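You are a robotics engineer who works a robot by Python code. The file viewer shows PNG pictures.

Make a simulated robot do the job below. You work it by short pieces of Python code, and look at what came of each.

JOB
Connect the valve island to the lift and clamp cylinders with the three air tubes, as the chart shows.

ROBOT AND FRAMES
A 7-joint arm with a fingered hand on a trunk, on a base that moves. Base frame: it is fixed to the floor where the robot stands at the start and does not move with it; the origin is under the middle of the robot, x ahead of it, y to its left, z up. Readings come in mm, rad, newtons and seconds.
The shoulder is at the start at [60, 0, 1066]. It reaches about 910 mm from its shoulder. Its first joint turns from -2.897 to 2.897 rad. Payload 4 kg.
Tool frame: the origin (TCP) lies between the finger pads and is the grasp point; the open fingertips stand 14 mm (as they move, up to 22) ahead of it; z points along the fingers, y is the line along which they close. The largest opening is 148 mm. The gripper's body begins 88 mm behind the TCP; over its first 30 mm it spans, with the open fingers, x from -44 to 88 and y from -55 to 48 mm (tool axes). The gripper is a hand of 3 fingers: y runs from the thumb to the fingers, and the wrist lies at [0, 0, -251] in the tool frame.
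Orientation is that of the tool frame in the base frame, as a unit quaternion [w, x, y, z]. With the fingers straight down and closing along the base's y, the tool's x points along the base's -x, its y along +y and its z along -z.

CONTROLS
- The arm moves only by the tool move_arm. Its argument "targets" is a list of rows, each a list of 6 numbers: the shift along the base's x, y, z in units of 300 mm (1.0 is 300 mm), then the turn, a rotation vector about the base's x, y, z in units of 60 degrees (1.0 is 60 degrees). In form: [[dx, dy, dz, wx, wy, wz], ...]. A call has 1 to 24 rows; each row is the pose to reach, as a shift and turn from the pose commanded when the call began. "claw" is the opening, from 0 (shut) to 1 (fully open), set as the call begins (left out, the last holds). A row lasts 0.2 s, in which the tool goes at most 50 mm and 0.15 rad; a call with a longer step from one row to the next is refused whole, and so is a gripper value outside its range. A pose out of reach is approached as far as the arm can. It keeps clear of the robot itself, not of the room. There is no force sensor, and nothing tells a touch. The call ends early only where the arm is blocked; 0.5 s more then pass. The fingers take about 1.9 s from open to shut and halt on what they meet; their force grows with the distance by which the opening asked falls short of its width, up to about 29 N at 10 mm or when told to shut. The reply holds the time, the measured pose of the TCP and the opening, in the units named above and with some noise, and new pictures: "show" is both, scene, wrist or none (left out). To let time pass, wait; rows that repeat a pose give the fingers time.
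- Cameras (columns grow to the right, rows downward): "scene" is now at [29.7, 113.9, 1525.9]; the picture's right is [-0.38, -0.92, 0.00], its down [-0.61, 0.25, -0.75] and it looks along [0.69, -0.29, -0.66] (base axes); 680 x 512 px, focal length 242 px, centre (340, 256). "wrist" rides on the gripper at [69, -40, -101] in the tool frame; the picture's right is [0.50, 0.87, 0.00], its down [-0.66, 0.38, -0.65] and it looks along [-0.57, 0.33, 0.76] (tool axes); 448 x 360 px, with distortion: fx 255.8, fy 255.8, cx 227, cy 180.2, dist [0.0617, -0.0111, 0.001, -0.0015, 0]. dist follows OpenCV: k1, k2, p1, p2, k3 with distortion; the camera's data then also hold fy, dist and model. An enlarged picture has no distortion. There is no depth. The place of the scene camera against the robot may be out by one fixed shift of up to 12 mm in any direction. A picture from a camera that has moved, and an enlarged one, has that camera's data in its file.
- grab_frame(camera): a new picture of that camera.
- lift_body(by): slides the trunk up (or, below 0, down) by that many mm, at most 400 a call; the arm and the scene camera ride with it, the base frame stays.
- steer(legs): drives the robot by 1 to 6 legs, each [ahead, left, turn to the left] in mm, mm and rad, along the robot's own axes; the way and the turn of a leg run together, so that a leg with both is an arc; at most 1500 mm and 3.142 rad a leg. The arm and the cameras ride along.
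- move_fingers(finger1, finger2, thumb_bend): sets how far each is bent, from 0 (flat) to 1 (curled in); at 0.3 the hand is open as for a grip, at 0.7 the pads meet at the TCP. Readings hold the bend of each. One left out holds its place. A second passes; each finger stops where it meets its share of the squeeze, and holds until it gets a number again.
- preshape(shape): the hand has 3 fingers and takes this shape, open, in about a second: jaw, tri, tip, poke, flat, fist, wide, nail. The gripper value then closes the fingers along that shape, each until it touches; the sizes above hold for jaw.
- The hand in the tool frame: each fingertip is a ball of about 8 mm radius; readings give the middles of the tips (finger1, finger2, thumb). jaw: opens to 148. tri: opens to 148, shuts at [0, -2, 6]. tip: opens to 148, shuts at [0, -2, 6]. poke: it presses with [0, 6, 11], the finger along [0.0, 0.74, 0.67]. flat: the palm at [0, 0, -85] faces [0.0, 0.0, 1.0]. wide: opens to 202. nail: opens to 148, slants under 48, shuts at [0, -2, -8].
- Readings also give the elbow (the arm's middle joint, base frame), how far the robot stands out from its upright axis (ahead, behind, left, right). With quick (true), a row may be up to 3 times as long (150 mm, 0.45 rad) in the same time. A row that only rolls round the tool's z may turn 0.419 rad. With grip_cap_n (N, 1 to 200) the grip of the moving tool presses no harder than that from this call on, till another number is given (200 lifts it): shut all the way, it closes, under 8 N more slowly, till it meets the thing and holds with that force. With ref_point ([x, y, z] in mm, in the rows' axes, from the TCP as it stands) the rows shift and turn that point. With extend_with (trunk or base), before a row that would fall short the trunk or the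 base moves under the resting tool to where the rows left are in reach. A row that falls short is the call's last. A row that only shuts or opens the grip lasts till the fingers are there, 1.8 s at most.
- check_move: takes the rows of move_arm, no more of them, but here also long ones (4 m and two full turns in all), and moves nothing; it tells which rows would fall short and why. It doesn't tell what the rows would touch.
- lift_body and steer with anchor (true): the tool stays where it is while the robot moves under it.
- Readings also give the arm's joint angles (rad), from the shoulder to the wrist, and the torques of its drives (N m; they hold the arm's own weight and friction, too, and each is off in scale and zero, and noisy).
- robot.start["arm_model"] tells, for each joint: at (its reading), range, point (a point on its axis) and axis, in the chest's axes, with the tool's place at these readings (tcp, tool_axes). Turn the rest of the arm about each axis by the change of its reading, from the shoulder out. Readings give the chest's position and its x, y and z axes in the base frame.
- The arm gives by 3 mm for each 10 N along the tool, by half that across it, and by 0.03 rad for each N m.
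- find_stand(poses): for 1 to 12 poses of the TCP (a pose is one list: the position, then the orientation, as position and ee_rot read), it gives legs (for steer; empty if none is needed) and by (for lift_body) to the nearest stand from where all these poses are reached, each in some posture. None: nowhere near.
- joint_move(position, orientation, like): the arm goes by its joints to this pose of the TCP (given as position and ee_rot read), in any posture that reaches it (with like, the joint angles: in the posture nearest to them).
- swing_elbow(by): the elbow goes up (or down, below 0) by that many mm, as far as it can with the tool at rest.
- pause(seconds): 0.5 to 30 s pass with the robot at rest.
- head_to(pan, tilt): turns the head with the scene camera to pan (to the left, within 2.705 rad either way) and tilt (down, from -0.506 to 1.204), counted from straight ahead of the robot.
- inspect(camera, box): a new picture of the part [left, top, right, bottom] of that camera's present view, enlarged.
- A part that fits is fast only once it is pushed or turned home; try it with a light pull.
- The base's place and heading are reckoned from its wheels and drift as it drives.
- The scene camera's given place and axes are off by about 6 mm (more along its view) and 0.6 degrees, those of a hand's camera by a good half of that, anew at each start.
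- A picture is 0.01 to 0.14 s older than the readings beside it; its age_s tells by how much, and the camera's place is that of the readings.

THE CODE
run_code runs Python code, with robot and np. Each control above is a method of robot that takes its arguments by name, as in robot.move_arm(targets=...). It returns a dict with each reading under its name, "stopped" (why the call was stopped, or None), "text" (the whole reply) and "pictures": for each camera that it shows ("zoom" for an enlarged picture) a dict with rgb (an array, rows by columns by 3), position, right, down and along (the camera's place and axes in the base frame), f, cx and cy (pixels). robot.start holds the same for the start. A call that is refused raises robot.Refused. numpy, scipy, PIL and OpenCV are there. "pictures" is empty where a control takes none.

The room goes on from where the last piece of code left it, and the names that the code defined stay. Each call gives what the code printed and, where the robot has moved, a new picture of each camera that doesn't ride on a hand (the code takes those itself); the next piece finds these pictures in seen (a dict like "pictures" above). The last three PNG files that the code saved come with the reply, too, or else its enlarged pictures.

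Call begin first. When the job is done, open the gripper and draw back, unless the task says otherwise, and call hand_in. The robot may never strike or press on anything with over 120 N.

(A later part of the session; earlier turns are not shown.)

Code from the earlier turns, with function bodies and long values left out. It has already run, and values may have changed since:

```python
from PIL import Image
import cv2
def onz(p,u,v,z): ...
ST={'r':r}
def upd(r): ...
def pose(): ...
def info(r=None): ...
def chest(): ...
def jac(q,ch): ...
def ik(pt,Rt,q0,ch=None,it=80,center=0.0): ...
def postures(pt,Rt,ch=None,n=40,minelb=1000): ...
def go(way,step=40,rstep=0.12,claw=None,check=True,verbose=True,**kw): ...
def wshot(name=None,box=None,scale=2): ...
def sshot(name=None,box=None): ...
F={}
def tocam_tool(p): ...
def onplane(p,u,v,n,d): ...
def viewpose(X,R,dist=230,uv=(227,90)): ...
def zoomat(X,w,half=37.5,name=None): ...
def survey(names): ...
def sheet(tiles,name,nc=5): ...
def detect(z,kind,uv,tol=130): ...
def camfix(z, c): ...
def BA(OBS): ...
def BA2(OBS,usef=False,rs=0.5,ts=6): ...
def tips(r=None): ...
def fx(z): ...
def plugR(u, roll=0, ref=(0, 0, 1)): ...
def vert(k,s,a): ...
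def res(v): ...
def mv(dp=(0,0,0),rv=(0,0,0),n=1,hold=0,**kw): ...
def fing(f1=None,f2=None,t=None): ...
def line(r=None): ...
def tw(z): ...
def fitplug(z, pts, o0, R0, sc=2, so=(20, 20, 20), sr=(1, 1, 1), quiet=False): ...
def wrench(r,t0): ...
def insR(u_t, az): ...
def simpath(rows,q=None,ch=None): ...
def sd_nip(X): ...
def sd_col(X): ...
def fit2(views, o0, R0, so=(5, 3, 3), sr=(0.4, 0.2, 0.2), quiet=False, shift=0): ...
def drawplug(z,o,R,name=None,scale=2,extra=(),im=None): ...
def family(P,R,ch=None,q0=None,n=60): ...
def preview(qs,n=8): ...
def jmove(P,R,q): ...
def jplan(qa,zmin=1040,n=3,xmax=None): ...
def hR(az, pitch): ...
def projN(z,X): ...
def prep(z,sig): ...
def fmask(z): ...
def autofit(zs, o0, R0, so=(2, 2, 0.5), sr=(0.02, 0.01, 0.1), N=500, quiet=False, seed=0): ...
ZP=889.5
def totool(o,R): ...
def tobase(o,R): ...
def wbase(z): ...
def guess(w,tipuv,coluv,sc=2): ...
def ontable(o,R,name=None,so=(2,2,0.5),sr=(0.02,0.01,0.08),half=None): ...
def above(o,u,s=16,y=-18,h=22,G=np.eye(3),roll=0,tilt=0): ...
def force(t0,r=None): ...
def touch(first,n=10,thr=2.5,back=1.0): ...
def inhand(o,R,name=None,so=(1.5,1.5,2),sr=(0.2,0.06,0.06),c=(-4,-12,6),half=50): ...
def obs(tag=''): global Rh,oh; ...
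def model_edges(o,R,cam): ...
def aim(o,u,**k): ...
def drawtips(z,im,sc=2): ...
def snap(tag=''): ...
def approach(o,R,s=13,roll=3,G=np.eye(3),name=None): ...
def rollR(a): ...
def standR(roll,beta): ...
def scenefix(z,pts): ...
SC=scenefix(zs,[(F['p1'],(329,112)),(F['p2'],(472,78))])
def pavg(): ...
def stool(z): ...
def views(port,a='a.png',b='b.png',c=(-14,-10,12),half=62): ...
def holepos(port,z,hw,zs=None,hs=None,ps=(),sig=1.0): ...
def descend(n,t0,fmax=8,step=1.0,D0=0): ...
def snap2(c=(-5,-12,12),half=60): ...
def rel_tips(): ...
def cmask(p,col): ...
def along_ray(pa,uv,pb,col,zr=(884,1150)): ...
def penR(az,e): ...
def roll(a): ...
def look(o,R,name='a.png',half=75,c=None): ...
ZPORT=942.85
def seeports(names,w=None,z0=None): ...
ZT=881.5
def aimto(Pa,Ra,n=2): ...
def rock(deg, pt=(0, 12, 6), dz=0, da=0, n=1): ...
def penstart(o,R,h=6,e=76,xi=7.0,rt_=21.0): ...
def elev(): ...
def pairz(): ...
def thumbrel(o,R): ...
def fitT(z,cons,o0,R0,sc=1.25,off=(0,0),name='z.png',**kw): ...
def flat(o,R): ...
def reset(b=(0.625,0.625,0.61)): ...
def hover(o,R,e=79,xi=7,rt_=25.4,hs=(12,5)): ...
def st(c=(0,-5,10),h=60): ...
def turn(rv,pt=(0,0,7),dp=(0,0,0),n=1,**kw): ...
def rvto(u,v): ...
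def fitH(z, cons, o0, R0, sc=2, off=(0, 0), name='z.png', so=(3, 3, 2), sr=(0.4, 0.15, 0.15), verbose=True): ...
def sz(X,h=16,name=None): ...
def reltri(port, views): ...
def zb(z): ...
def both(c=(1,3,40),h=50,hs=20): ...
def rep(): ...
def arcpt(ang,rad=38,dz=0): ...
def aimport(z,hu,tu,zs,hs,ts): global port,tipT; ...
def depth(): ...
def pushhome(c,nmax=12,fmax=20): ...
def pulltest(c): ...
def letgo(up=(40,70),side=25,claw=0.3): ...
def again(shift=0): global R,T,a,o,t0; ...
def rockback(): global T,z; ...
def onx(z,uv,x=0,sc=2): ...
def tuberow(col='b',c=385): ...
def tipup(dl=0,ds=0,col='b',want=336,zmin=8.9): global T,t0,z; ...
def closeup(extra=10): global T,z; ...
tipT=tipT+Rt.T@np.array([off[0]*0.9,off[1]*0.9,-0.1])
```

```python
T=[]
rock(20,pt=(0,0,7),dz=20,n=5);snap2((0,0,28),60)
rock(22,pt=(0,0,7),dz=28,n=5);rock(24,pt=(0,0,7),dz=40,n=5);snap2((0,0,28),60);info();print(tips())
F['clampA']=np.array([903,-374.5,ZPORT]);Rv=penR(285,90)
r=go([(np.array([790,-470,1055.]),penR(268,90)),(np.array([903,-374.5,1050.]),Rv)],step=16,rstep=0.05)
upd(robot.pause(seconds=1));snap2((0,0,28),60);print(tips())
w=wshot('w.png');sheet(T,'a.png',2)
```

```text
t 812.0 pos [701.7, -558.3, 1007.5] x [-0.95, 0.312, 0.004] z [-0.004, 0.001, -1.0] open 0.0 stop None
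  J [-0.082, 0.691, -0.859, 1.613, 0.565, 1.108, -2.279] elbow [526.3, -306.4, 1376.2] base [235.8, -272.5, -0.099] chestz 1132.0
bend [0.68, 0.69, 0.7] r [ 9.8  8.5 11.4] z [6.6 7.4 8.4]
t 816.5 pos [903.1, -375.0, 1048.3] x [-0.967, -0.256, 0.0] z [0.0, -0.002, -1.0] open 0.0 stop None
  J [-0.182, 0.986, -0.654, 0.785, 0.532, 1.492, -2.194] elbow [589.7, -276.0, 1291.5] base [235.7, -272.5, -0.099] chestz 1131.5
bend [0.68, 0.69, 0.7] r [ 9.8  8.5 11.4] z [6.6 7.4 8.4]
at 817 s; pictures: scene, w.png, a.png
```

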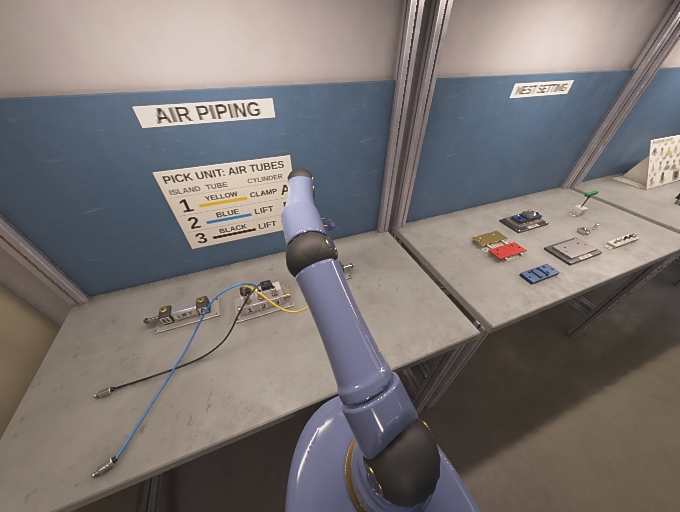

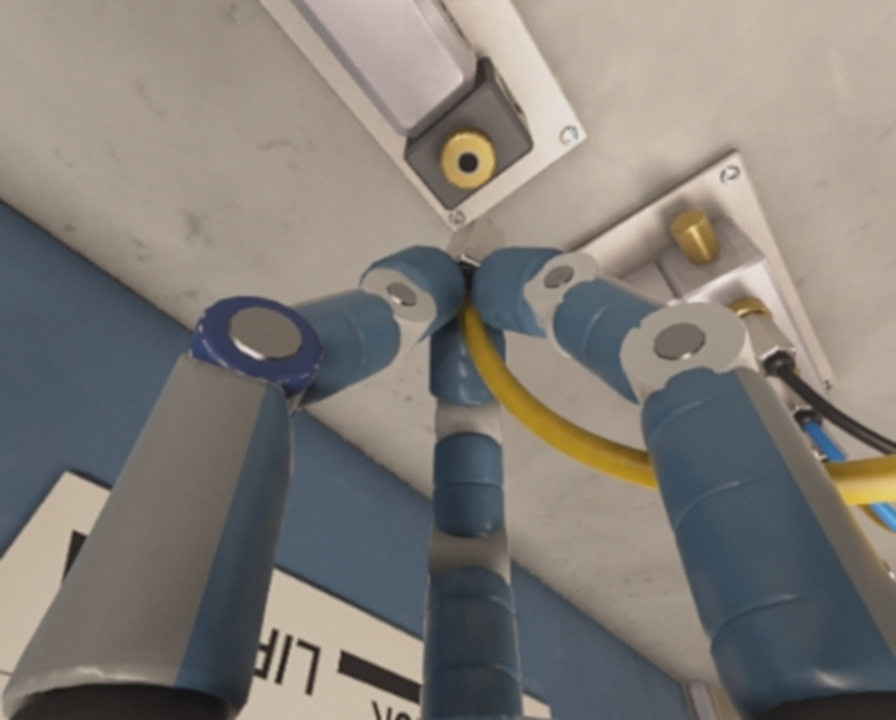

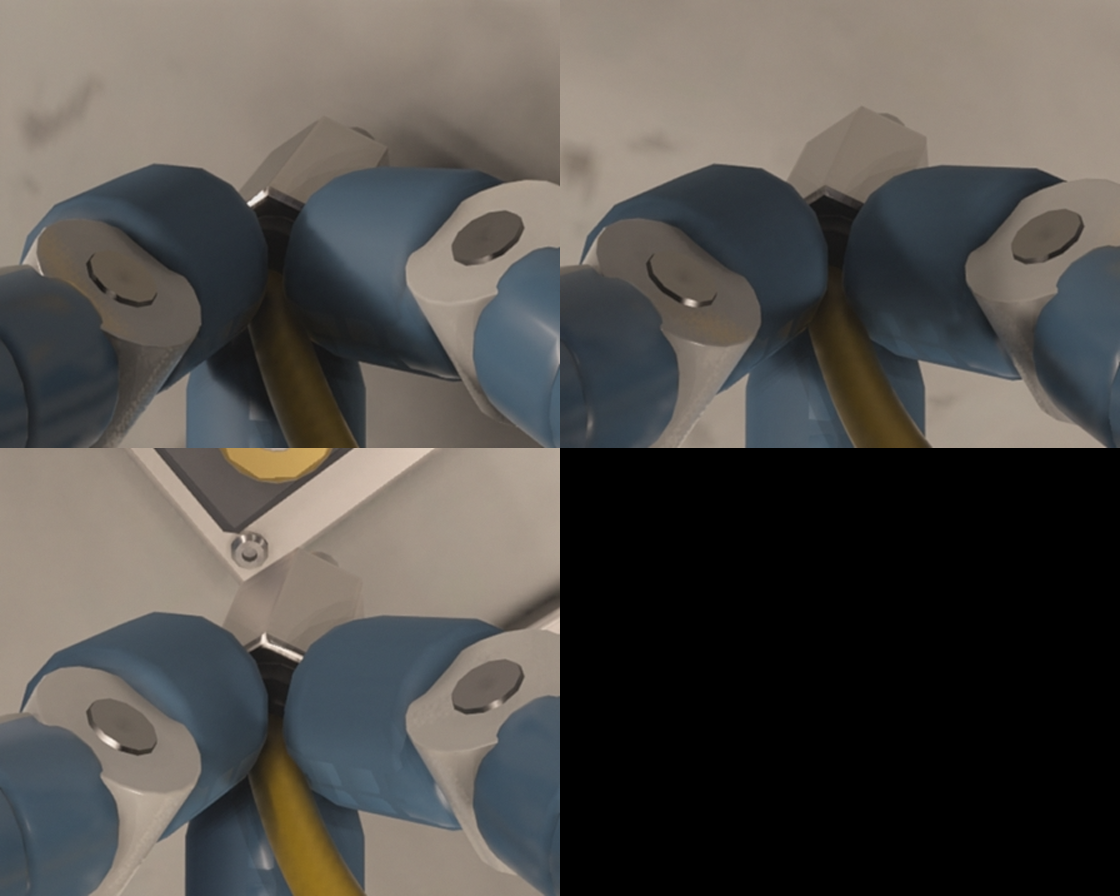

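```python
out=seeports(['clampA']);obsA=[(out['clampA'][1],*out['clampA'][2])]
mv([0,-6,-22],n=4);upd(robot.swing_elbow(by=-70));upd(robot.pause(seconds=0.5))
out=seeports(['clampA']);port=out['clampA'][0].copy()
z=snap2((0,6,44),37.5)
Image.fromarray(cv2.resize(z['rgb'],None,fx=2,fy=2,interpolation=cv2.INTER_CUBIC)).save('z.png')
zs=sz(port+[0,0,25],25,'b.png');info()
```

```text
clampA [ 901.61 -375.89  942.85] [-1.39 -1.39  0.  ]
clampA [ 901.4  -375.55  942.85] [-1.6  -1.05  0.  ]
t 821.0 pos [903.3, -379.6, 1025.9] x [-0.967, -0.256, 0.0] z [0.0, -0.002, -1.0] open 0.0 stop None
  J [-0.351, 1.285, -1.497, 0.827, 1.309, 1.709, -2.416] elbow [616.9, -233.6, 1224.0] base [235.8, -272.5, -0.099] chestz 1129.3
at 821 s; pictures: scene, z.png, b.png
```

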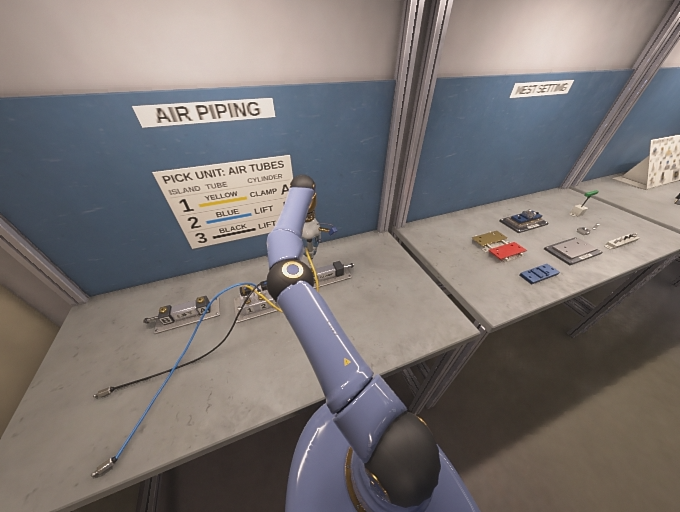

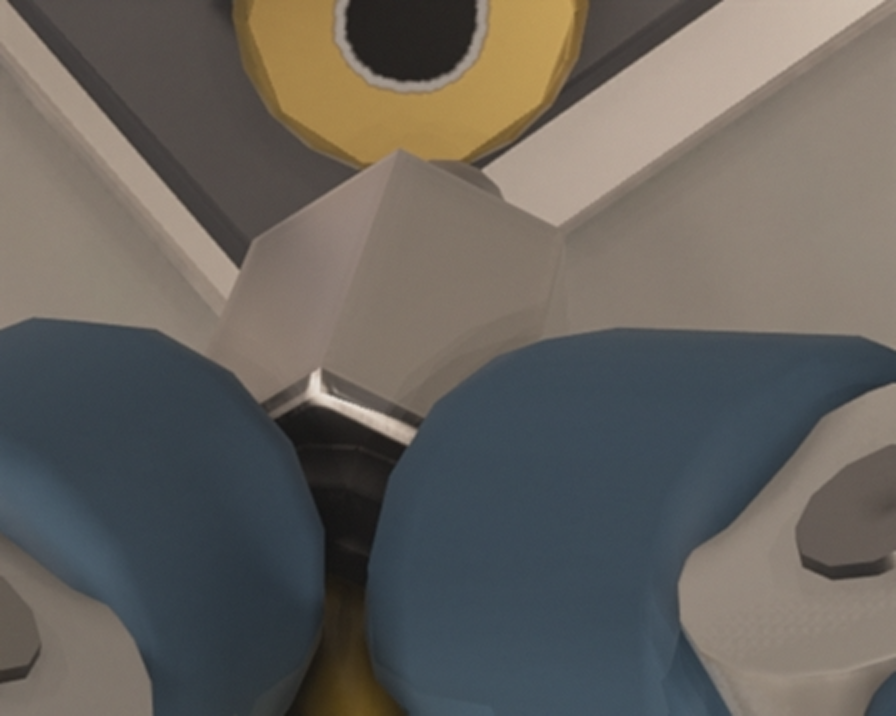

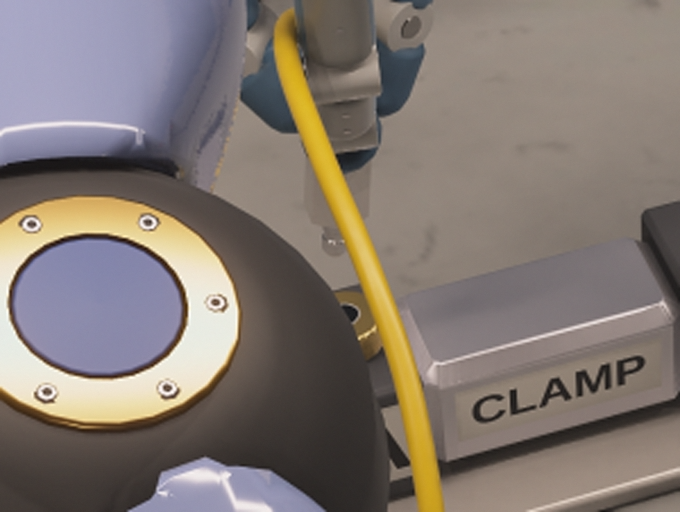

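```python
cons=[('v',0,0,(400,150)),('v',1,0,(253,241)),('v',5,0,(560,230)),('v',0,1,(320,372)),('r',1,(209,355)),('r',5,(542,335)),('n',(499,192)),('n',(478,169)),('n',(445,160))]
Rg=plugR([0,-0.2,-1],ref=(0,-1,0));og=np.array([0,-1,11])-31.7*Rg[:,0]
oh,Rh=fitH(z,cons,og,Rg,so=(3,3,1.5),sr=(0.4,0.2,0.2))
zz=zb(z);print('ring depth ->',(port-zz['position'])@zz['along'],'width mm',354/2/z['f']*((port-zz['position'])@zz['along']))
print('ref p3: ',393/2/z['f']*((np.array([1.78,-14.25,56.56])+[0,-1.9,11.5]-z['position'])@z['along']))
r=upd(robot.swing_elbow(by=200));info()
```

```text
o [ 2.45  2.4  41.4 ] u [-0.027, -0.171, -0.985] n [-0.6  -0.79  0.15] tip [ 2.8   4.62 54.2 ] sd [0.49 0.35 1.18] [0.94 0.43 0.4 ] shift [0. 0. 0.] 
 res [ 0.  -0.3  0.8 -0.2  0.4 -0.3  0.6  0.4 -0.  -1.2 -0.1  0.6  0.1]
base o [ 900.33 -377.99  984.5 ] u [0.069, -0.156, 0.985] tip [ 899.43 -375.96  971.69]  root in tool [ 1.6  -3.02 10.18]
ring depth -> 188.11711349129908 width mm 21.746932981490392
ref p3:  21.759502606846535
t 822.5 pos [903.3, -379.7, 1026.0] x [-0.967, -0.256, 0.0] z [0.0, -0.002, -1.0] open 0.0 stop None
  J [-0.136, 0.976, -0.515, 0.831, 0.424, 1.415, -2.171] elbow [592.1, -282.2, 1293.1] base [235.8, -272.5, -0.099] chestz 1130.2
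at 823 s; pictures: scene, z.png
```

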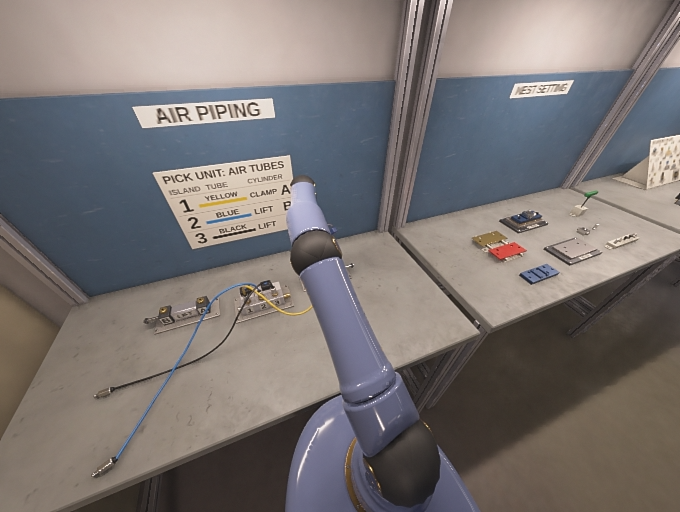

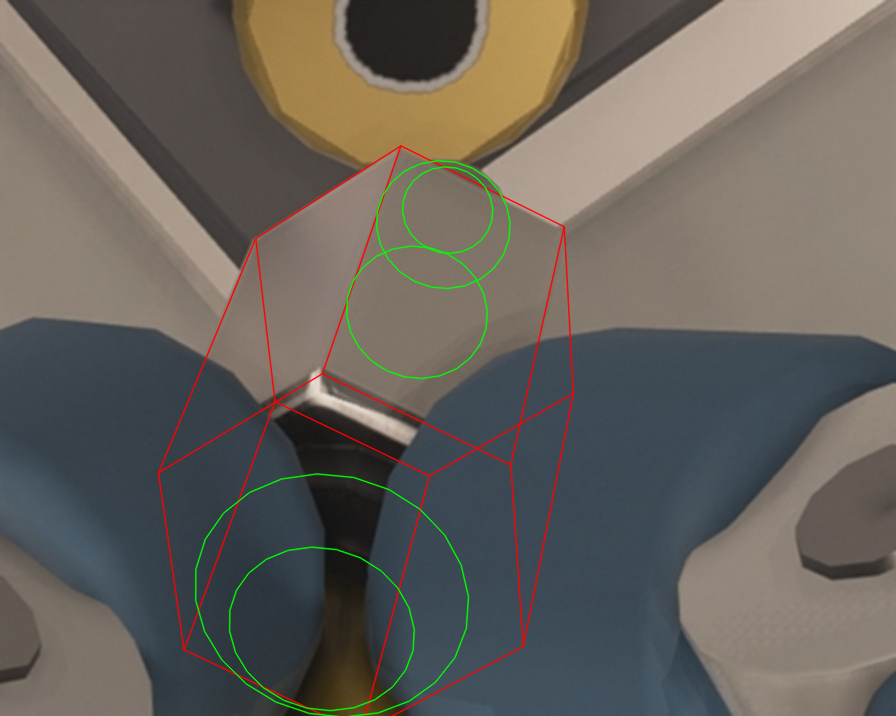

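```python
dd=aimport(z,(411,17),(448,210),zs,(347,314),(335,250))
print('fit tip',oh-13*Rh[:,0])
tipT=(tipT+oh-13*Rh[:,0]+np.array([-0.42,0.28,0.86])*1.5)/2
Rv=penR(285,85)
go([(port+[0,0,11]-Rv@tipT,Rv)],step=6,rstep=0.03)
upd(robot.swing_elbow(by=-90));upd(robot.pause(seconds=0.5))
zs=sz(port+[0,0,16],18,'b.png')
z=snap2((1,4,56),37.5)
Image.fromarray(cv2.resize(z['rgb'],None,fx=2,fy=2,interpolation=cv2.INTER_CUBIC)).save('z.png');info()
```

```text
tip - hole [-0.58  1.27 25.44] miss [0.39 0.39]
port [ 901.35 -375.5   942.85] tip in tool [ 1.05  5.95 57.6 ]
fit tip [ 2.8   4.62 54.2 ]
t 823.7 pos [902.2, -376.6, 1010.6] x [-0.967, -0.256, -0.002] z [0.025, -0.087, -0.996] open 0.0 stop None
  J [-0.218, 0.944, -0.553, 0.963, 0.377, 1.286, -2.152] elbow [586.1, -262.0, 1302.8] base [235.8, -272.5, -0.099] chestz 1130.2
t 825.8 pos [902.0, -376.5, 1010.5] x [-0.967, -0.254, -0.003] z [0.025, -0.085, -0.996] open 0.0 stop None
  J [-0.452, 1.299, -1.51, 0.958, 1.257, 1.607, -2.445] elbow [611.5, -201.6, 1216.9] base [235.8, -272.5, -0.099] chestz 1128.8
at 826 s; pictures: scene, b.png, z.png
```

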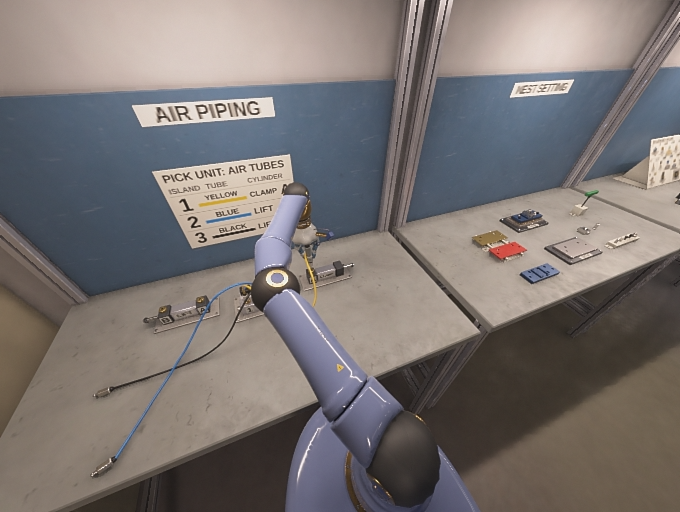

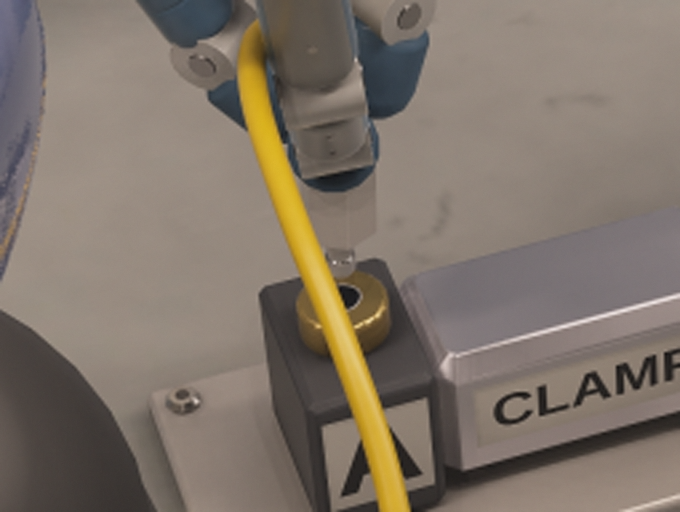

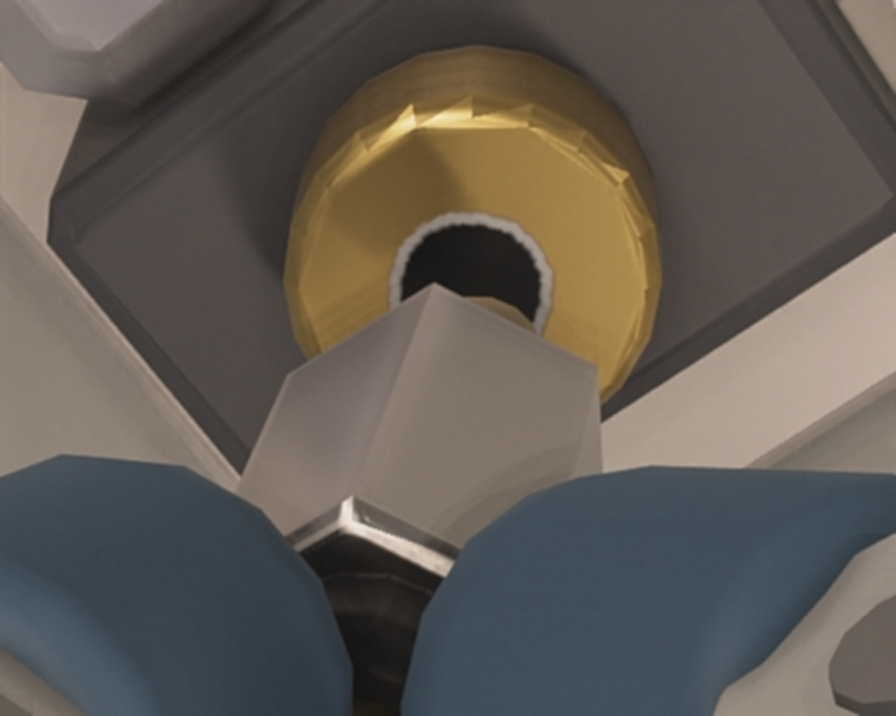

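```python
dd=aimport(z,(471,285),(483,345),zs,(344,296),(342,269))
T=[]
mv([-dd[0],-dd[1],-(dd[2]-4.5)],n=3);t0=np.array(ST['r']['joint torques']);rep()
mv([0,0,-3.0],n=2);rep();both((0,2,42))
sheet(T,'a.png',2)
```

```text
tip - hole [-1.3   0.15 10.08] miss [0.06 0.06]
port [ 901.54 -376.41  942.85] tip in tool [ 1.79  5.79 57.28]
tip-port [ 0.6 -1.   6. ] F [-0. -0. -0.] bend [0.68, 0.69, 0.7] r [ 9.8  8.5 11.4] z [6.6 7.4 8.4]
tip-port [-0.2 -0.6  3.1] F [-0.2  0.2  0.5] bend [0.68, 0.69, 0.7] r [ 9.8  8.5 11.4] z [6.6 7.4 8.4]
at 828 s; pictures: scene, a.png
```

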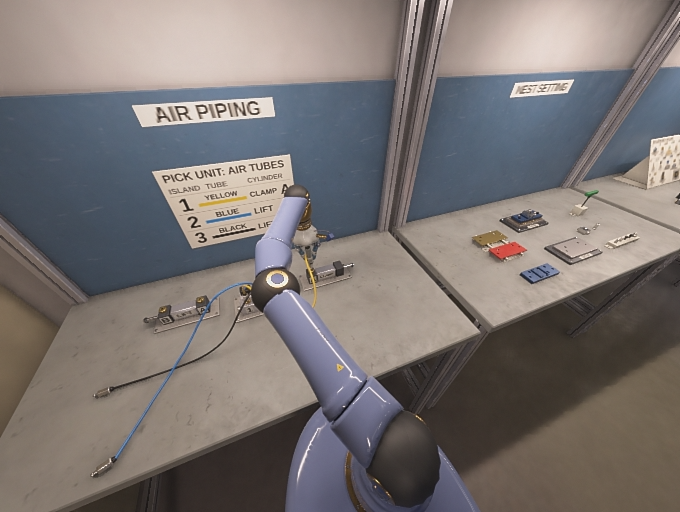

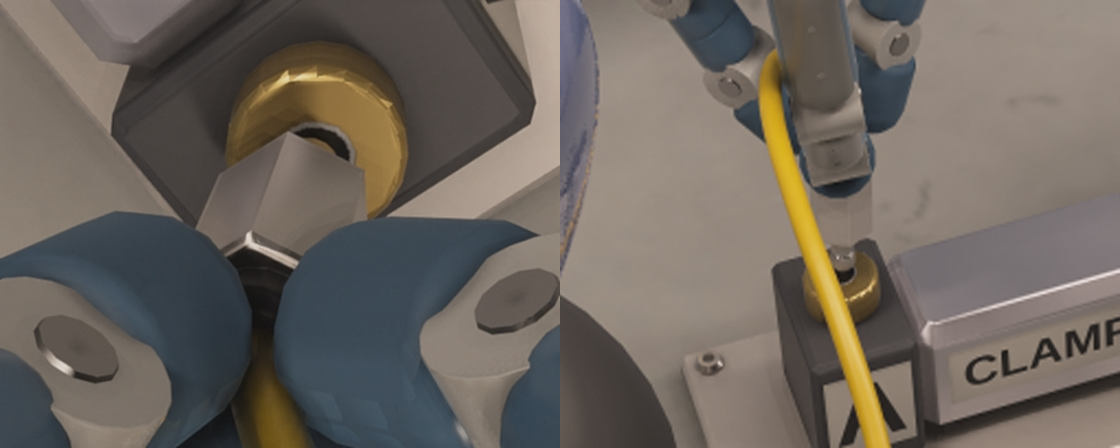

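```python
T=[]
mv([0.3,0.7,-3],n=2);rep();mv([0,0,-2.8],n=2);rep();both((0,2,42))
CH=oh+32*Rh[:,0]+(tipT-(oh-13*Rh[:,0]));Rt=pose()[1];off=Rt@(CH-tipT);print(off)
mv([-off[0]*0.9,-off[1]*0.9,-1],n=3);tipT=tipT+Rt.T@np.array([off[0]*0.9,off[1]*0.9,-0.1]);rep()
mv([0,0,-2],n=2);rep();both((0,2,42))
sheet(T,'a.png',2)
```

```text
tip-port [0.9 0.6 0.2] F [-0.4  0.3  0.4] bend [0.68, 0.69, 0.7] r [ 9.8  8.5 11.4] z [6.6 7.4 8.4]
tip-port [ 0.7  0.1 -2.2] F [0.3 0.  0.6] bend [0.68, 0.69, 0.7] r [ 9.8  8.5 11.4] z [6.6 7.4 8.4]
[ 1.91 -3.33 44.84]
tip-port [ 1.6  0.9 -3.4] F [0.2 0.2 2.7] bend [0.68, 0.69, 0.7] r [ 9.8  8.5 11.4] z [6.6 7.4 8.4]
tip-port [ 0.8  1.1 -3.8] F [-0.1  0.3  4.2] bend [0.68, 0.69, 0.7] r [ 9.8  8.5 11.4] z [6.6 7.4 8.4]
at 831 s; pictures: scene, a.png
```

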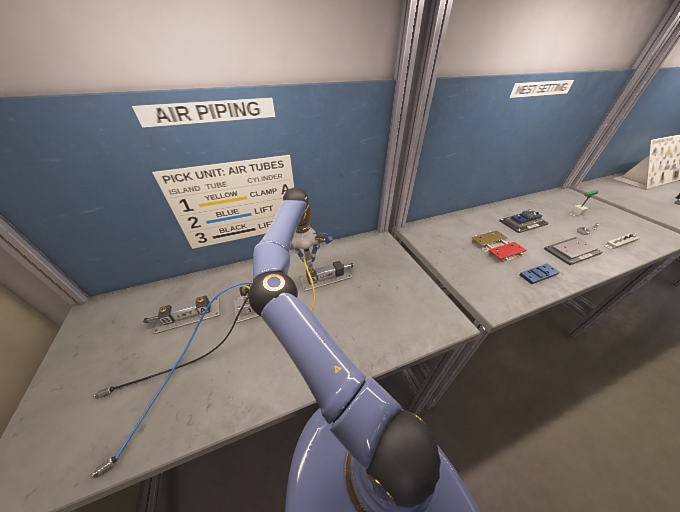

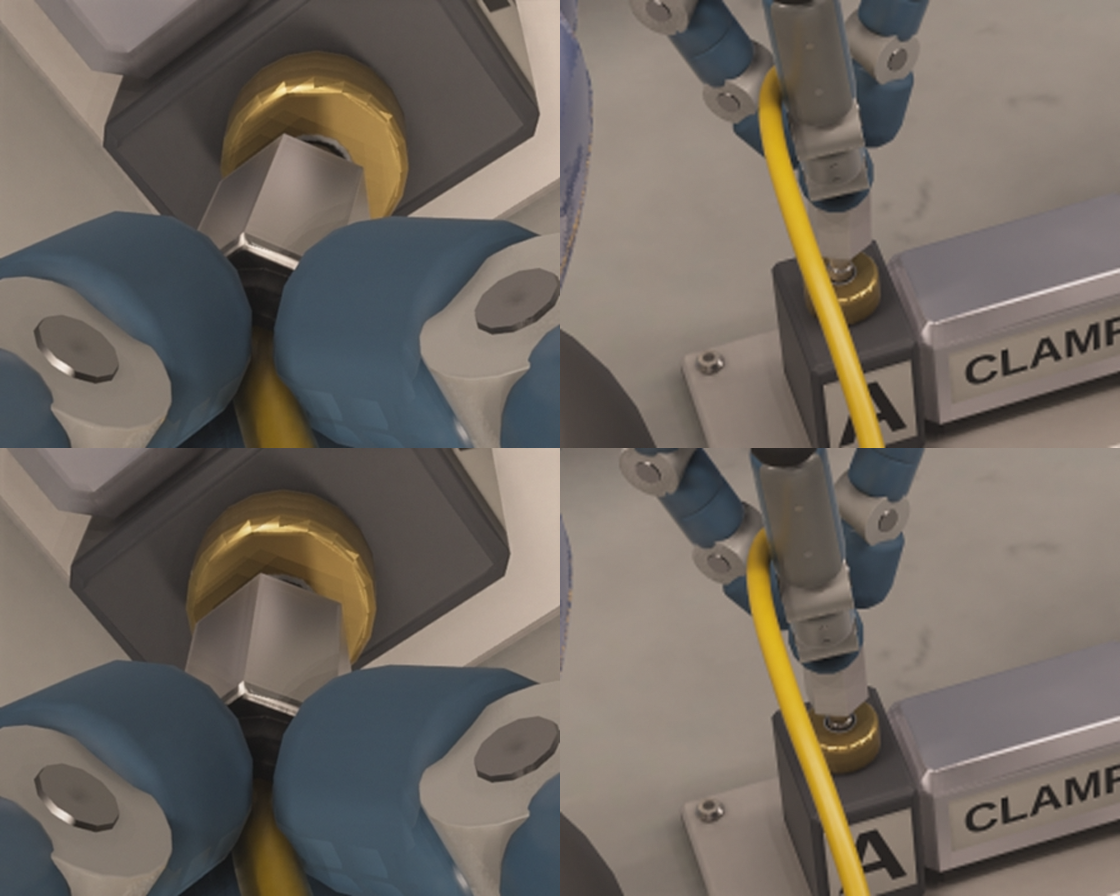

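```python
T=[];mv([-0.9,-1.2,-1],n=2);rep();pushhome((0,2,42));sheet(T,'a.png',2)
```

```text
tip-port [ 0.7 -0.5 -6.1] F [-0.4  0.3  3.6] bend [0.68, 0.69, 0.7] r [ 9.8  8.5 11.4] z [6.6 7.4 8.4]
tip-port [ 0.   0.2 -7. ] F [-0.3  0.2  5.5] bend [0.68, 0.69, 0.7] r [ 9.8  8.5 11.4] z [6.6 7.4 8.4]
tip-port [-1.8  0.4 -8. ] F [-0.3  0.3  7.1] bend [0.68, 0.69, 0.7] r [ 9.8  8.5 11.4] z [6.6 7.4 8.4]
tip-port [-1.2  0.2 -9.1] F [-0.1  0.2  8.4] bend [0.69, 0.69, 0.7] r [ 9.8  8.5 11.4] z [6.6 7.4 8.4]
tip-port [-1.4  0.2 -9.5] F [-0.3  0.4 11.3] bend [0.69, 0.69, 0.7] r [ 9.8  8.5 10.8] z [6.6 7.4 6.5]
tip-port [ -0.7   0.7 -12.8] F [0.  0.8 9.9] bend [0.68, 0.69, 0.7] r [10.1  8.2 10.9] z [6.9 6.8 7.7]
tip-port [ -1.7  -0.1 -14.1] F [ 0.1  0.7 10.9] bend [0.68, 0.69, 0.7] r [10.1  8.2 10.9] z [6.9 6.8 7.7]
tip-port [ -1.    0.4 -14. ] F [ 0.1  1.4 15.4] bend [0.68, 0.69, 0.7] r [10.1  8.2 10.9] z [6.9 6.8 7.7]
at 837 s; pictures: scene, a.png
```

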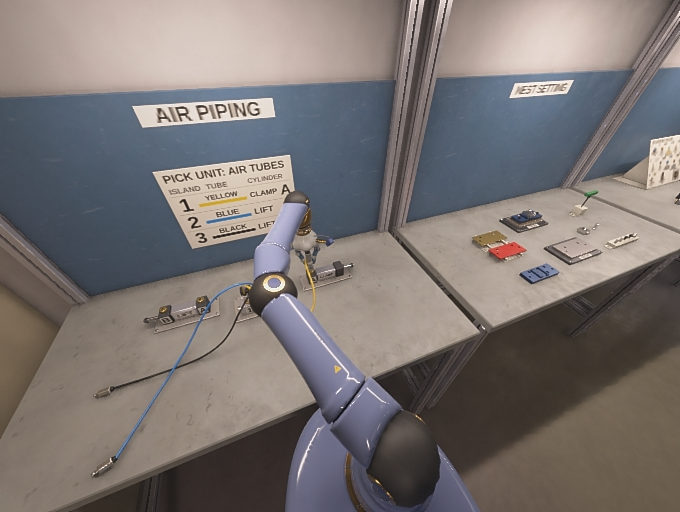

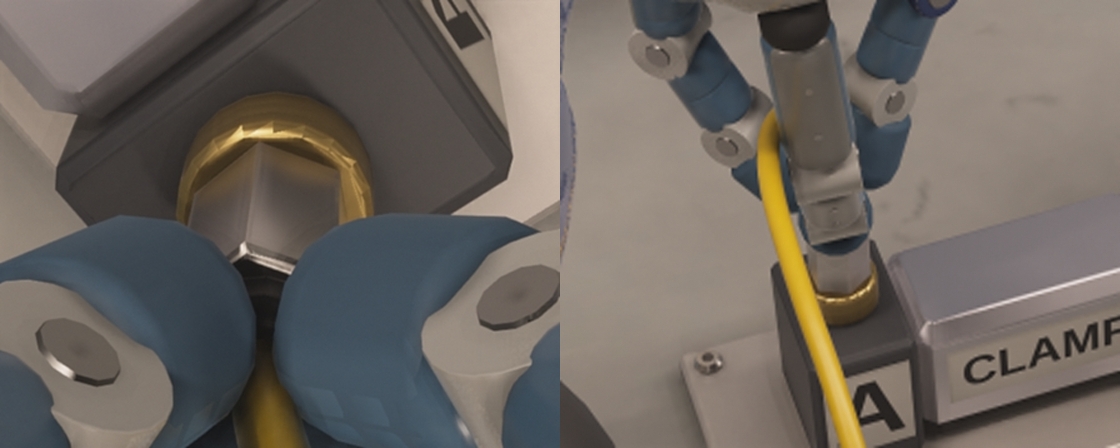

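```python
T=[];mv([0,0,-1.5],n=2);rep();pulltest((0,2,42));sheet(T,'a.png',2)
if depth()[2]<-8.5 and force(t0)[2]<-6:
    mv([0,0,-4],n=2);mv(n=1,claw=0.3);upd(robot.pause(seconds=0.5))
    mv([8,-30,15],n=4);mv([5,-25,45],n=4);mv([-20,-10,50],n=4);info()
    w=wshot('w.png')
```

```text
tip-port [ -0.3  -0.1 -14.7] F [ 0.9  1.5 16.3] bend [0.68, 0.69, 0.7] r [ 9.5  8.2 10.9] z [6.8 6.8 7.7]
tip-port [ -0.3   1.  -14.7] F [ 1.7  0.8 12.7] bend [0.68, 0.69, 0.7] r [ 9.5  8.2 10.9] z [6.8 6.8 7.7]
tip-port [ -1.3  -0.2 -14.1] F [2.  1.3 5.9] bend [0.68, 0.69, 0.7] r [ 9.5  8.2 10.9] z [6.8 6.8 7.7]
tip-port [ -1.6  -0.4 -13.1] F [1.  1.8 0.3] bend [0.68, 0.69, 0.7] r [ 9.5  8.2 10.9] z [6.8 6.8 7.7]
tip-port [ -1.1  -0.4 -12.2] F [-0.7  0.8 -3.5] bend [0.68, 0.69, 0.7] r [ 9.5  8.2 10.9] z [6.8 6.8 7.7]
tip-port [ -0.7  -0.7 -11.4] F [ 0.4  0.5 -6. ] bend [0.68, 0.69, 0.7] r [9.1 8.2 9.5] z [7.9 6.8 8.3]
tip-port [ -0.8  -0.1 -10.8] F [ 0.1  0.6 -6.7] bend [0.68, 0.69, 0.7] r [9.1 8.2 9.5] z [7.9 6.8 8.3]
tip-port [ -1.2   0.2 -10.3] F [-0.   0.9 -9.5] bend [0.68, 0.69, 0.7] r [9.1 8.2 9.5] z [7.9 6.8 8.3]
t 848.5 pos [895.9, -437.6, 1099.4] x [-0.966, -0.258, 0.001] z [0.021, -0.084, -0.996] open 43.8 stop None
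  J [-0.218, 1.206, -1.557, 0.672, 1.269, 1.784, -2.431] elbow [612.6, -278.2, 1254.9] base [235.8, -272.5, -0.099] chestz 1133.5
at 849 s; pictures: scene, a.png, w.png
```

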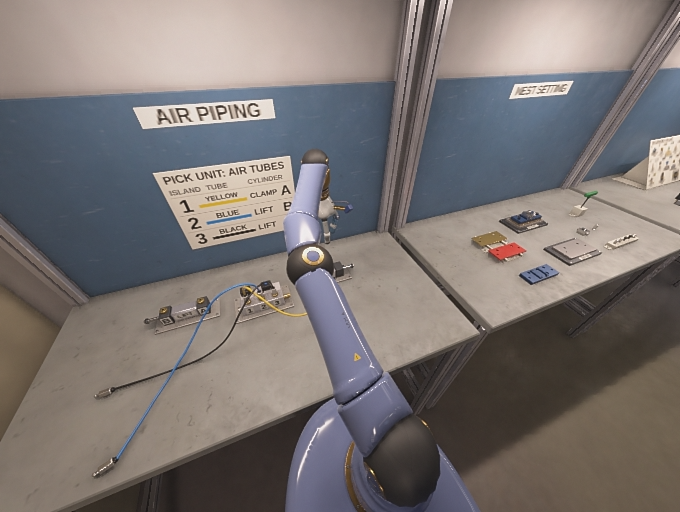

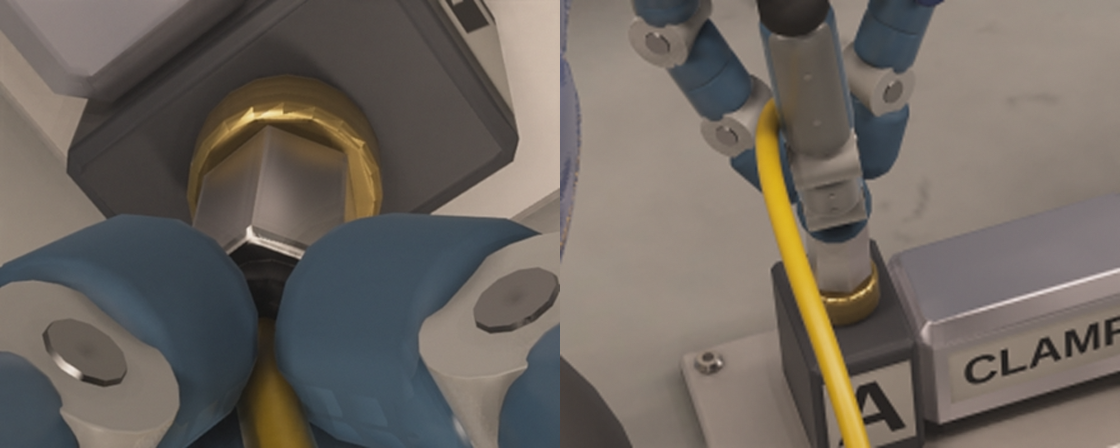

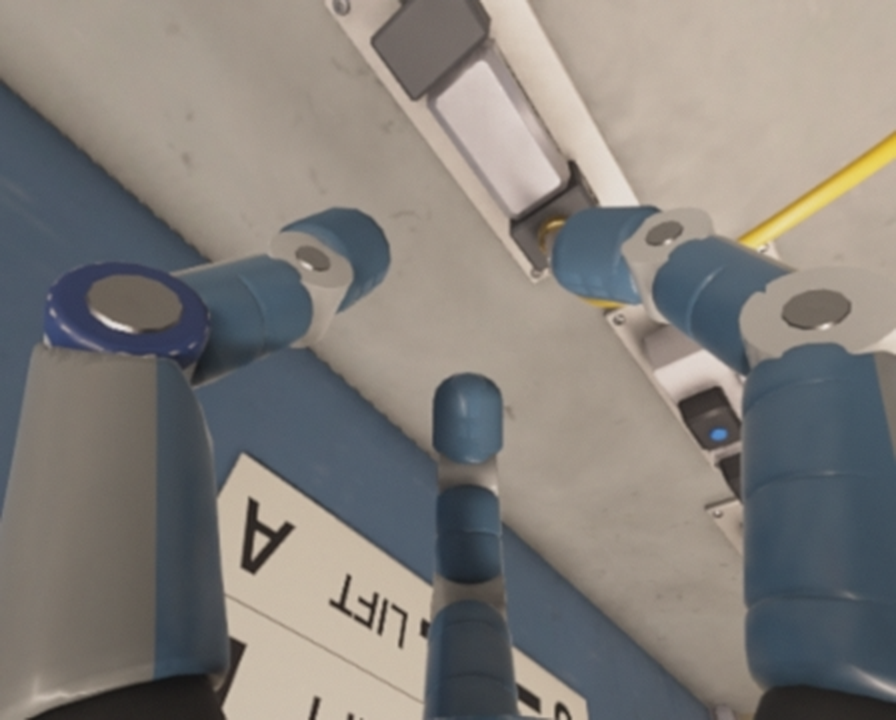

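```python
F['clampA']=port.copy()
go([(np.array([760,-450,1135.]),penR(270,90)),(np.array([660,-430,1135.]),penR(240,90))],verbose=False)
upd(robot.swing_elbow(by=150))
go([(np.array([650,-430,1135.]),penR(185,90)),(np.array([640,-430,1135.]),penR(130,90))],rstep=0.14)
r=upd(robot.head_to(pan=0.75,tilt=0.8));S=camfix(r['pictures']['scene'],SC);Image.fromarray(S['rgb']).resize((1360,1024),Image.LANCZOS).save('s.png')
```

```text
t 855.5 pos [641.7, -430.6, 1135.2] x [0.766, 0.643, -0.004] z [0.0, -0.006, -1.0] open 43.8 stop None
  J [-0.927, 0.543, -1.646, 1.855, 0.552, 1.361, -0.084] elbow [439.0, -176.4, 1420.7] base [235.8, -272.5, -0.099] chestz 1130.2
at 857 s; pictures: scene, s.png
```

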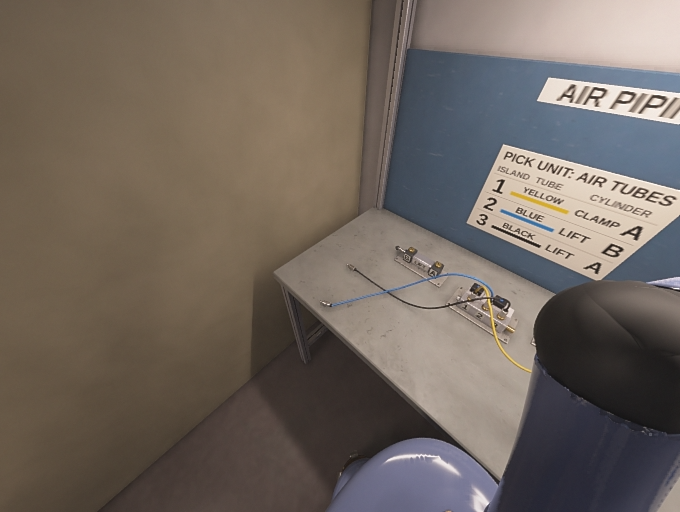

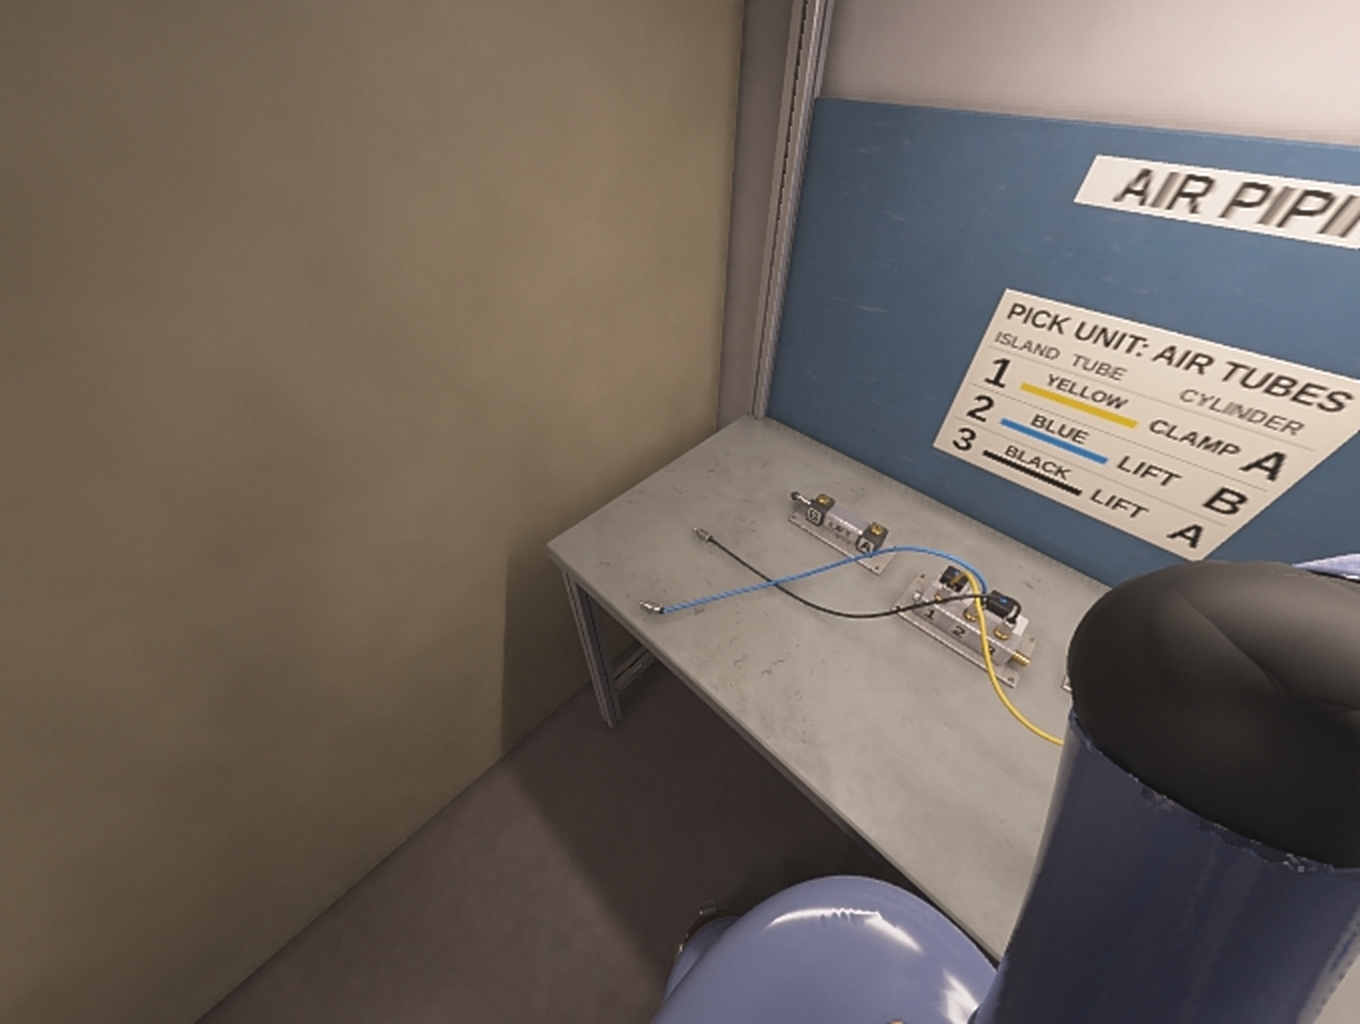

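```python
print('wall',onz(S,500/2,758/2,0),onz(S,200/2,1020/2,0),'leg',onz(S,612/2,724/2,0),'corner',onz(S,547/2,546/2,ZT),onz(S,950/2,915/2,ZT))
print('black',onz(S,693/2,530/2,ZP),onz(S,712/2,540/2,ZP),'blue',onz(S,641/2,603/2,ZP),onz(S,663/2,611/2,ZP))
print('A',onz(S,877/2,527/2,ZPORT),'B',onz(S,824/2,498/2,ZPORT))
```

```text
wall [332.24 678.94   0.  ] [-431.4   772.44    0.  ] leg [614.08 474.53   0.  ] corner [592.41 502.5  881.5 ] [ 495.09 -267.6   881.5 ]
black [787.22 300.57 889.5 ] [788.22 256.6  889.5 ] blue [598.46 272.85 889.5 ] [608.57 233.15 889.5 ]
A [953.28  12.37 942.85] B [965.2  121.5  942.85]
at 857 s; pictures: none, as the robot has not moved
```

```python
r=upd(robot.steer(legs=[[0,375,0]]));print(r['stopped']);info()
r=upd(robot.head_to(pan=-0.1,tilt=0.75))
o=np.array([787.5,288,ZP]);R=plugR([0.02,-1,0])
P,Rp,a=penstart(o,R,40,84.7,7,43)
mv(n=1,grip_cap_n=8);fing(0.665,0.665,0.513)
go([(np.array([720,150,1120.]),penR(110,90)),(P+[0,0,90],Rp),(P,Rp)])
upd(robot.swing_elbow(by=100));fing(0.665,0.665,0.513);print(tips());info()
w=wshot('w.png')
```

```text
None
t 860.3 pos [679.4, -52.0, 1135.2] x [0.765, 0.645, -0.003] z [-0.001, -0.004, -1.0] open 43.8 stop None
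  J [-0.927, 0.541, -1.646, 1.855, 0.55, 1.361, -0.086] elbow [477.4, 201.0, 1420.4] base [274.5, 105.2, -0.101] chestz 1132.2
t 866.6 pos [786.0, 250.3, 945.2] x [1.0, 0.02, -0.001] z [-0.003, 0.092, -0.996] open 37.0 stop None
  J [-1.222, 1.145, -1.367, 1.77, 1.257, 1.356, 0.981] elbow [501.4, 366.1, 1265.0] base [274.4, 104.9, -0.101] chestz 1131.5
bend [0.66, 0.66, 0.51] r [15.1 15.2 43.3] z [6.2 6.1 5.9]
t 868.6 pos [786.3, 250.6, 945.2] x [1.0, 0.02, -0.001] z [-0.003, 0.092, -0.996] open 37.0 stop None
  J [-0.988, 0.754, -0.852, 1.768, 0.796, 0.974, 1.234] elbow [515.2, 277.8, 1360.8] base [274.4, 104.9, -0.101] chestz 1131.8
at 869 s; pictures: scene, w.png
```

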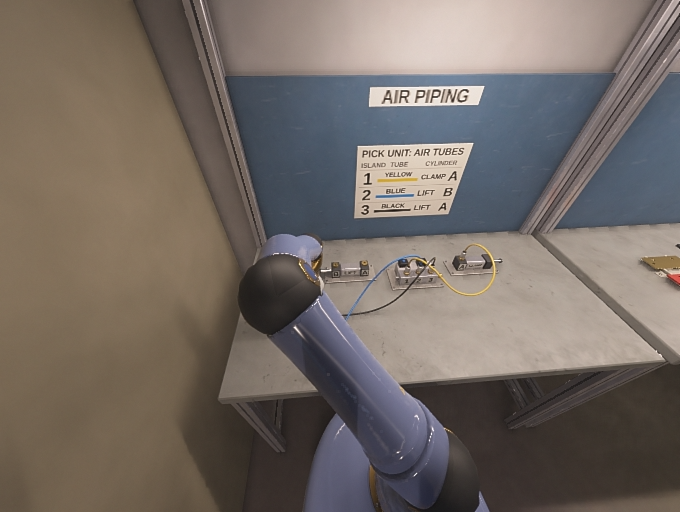

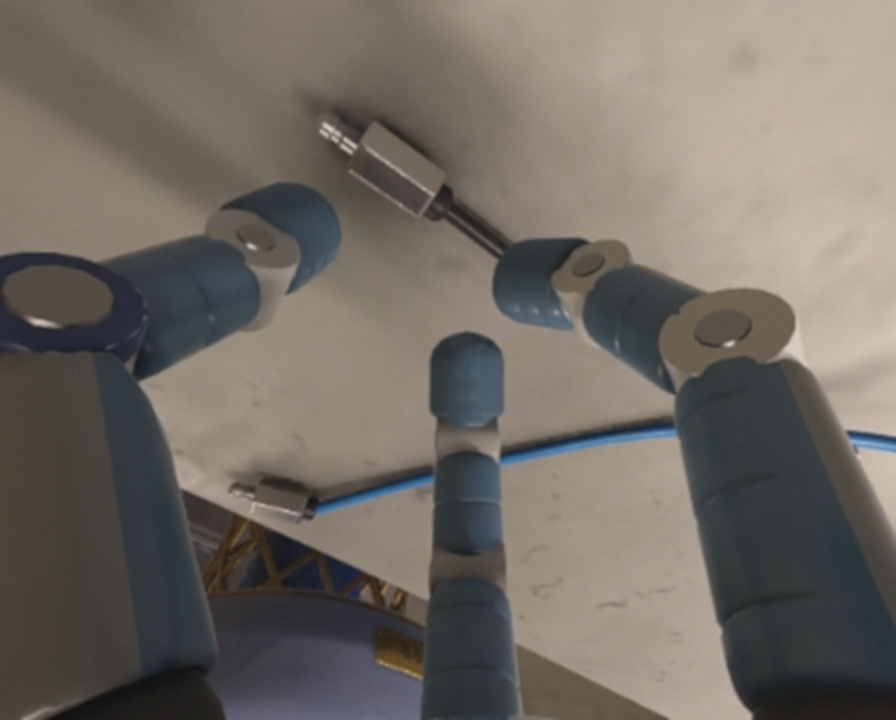

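```python
wb=wbase(w);ob_,Rb_=guess(wb,(230,488),(318,509));print('blue',ob_,Rb_[:,0],[onz(wb,u/2,v/2,ZT+5).round(0).tolist() for u,v in ((345,502),(400,485),(560,446))])
o,R=guess(wb,(320,120),(450,210));o,R=flat(*ontable(o,R,None,so=(2,2,0.5),sr=(0.03,0.01,0.1)))
o,R,a=hover(o,R,e=84.7,xi=6.8,rt_=43,hs=(14,9,5))
T=[];t0=np.array(ST['r']['joint torques']);z=st((0,-14,12),80);sheet(T,'a.png',2)
print(T[-1][225:300:4,385].tolist())
```

```text
len 45.8
blue [598.94 268.24 889.5 ] [ 0.24 -0.97  0.  ] [[617.0, 227.0, 886.0], [648.0, 210.0, 886.0], [718.0, 164.0, 886.0]]
len 45.4
o [788.96 295.78 890.25] u [-0.059, -0.998, -0.007] n [-0.05 -0.    1.  ] tip [789.73 308.75 890.34] score 86.5
o [790.24 297.01 889.8 ] u [-0.058, -0.998, -0.006] n [ 0.03 -0.01  1.  ] tip [791.   309.99 889.88] score 84.7
o [791.36 297.27 890.16] u [-0.049, -0.999, 0.006] n [0.   0.01 1.  ] tip [792.   310.26 890.08] score 63.9
o [789.87 296.48 890.04] u [-0.048, -0.999, 0.003] n [0. 0. 1.] tip [790.48 309.47 890.  ] score 65.6
[[43.2, 12.9, 11.7], [42.6, -13.8, 11.7], [-7.4, -0.1, 16.8]] 19.690244411335584 84.5
[[43.2, 12.9, 11.7], [42.6, -13.8, 11.7], [-7.4, -0.1, 16.8]] 19.7 [-0. -0. -0.] bend [0.66, 0.66, 0.51] r [15.1 15.2 43.3] z [6.2 6.1 5.9] 84.5
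[[39, 37, 34], [39, 37, 34], [56, 51, 47], [38, 34, 31], [35, 32, 31], [37, 35, 32], [39, 35, 34], [45, 40, 38], [66, 60, 56], [84, 76, 72], [45, 40, 37], [41, 38, 36], [47, 43, 40], [87, 82, 74], [101, 95, 84], [103, 96, 85], [107, 100, 89], [109, 102, 91], [109, 101, 91]]
at 871 s; pictures: scene, z.png, a.png
```

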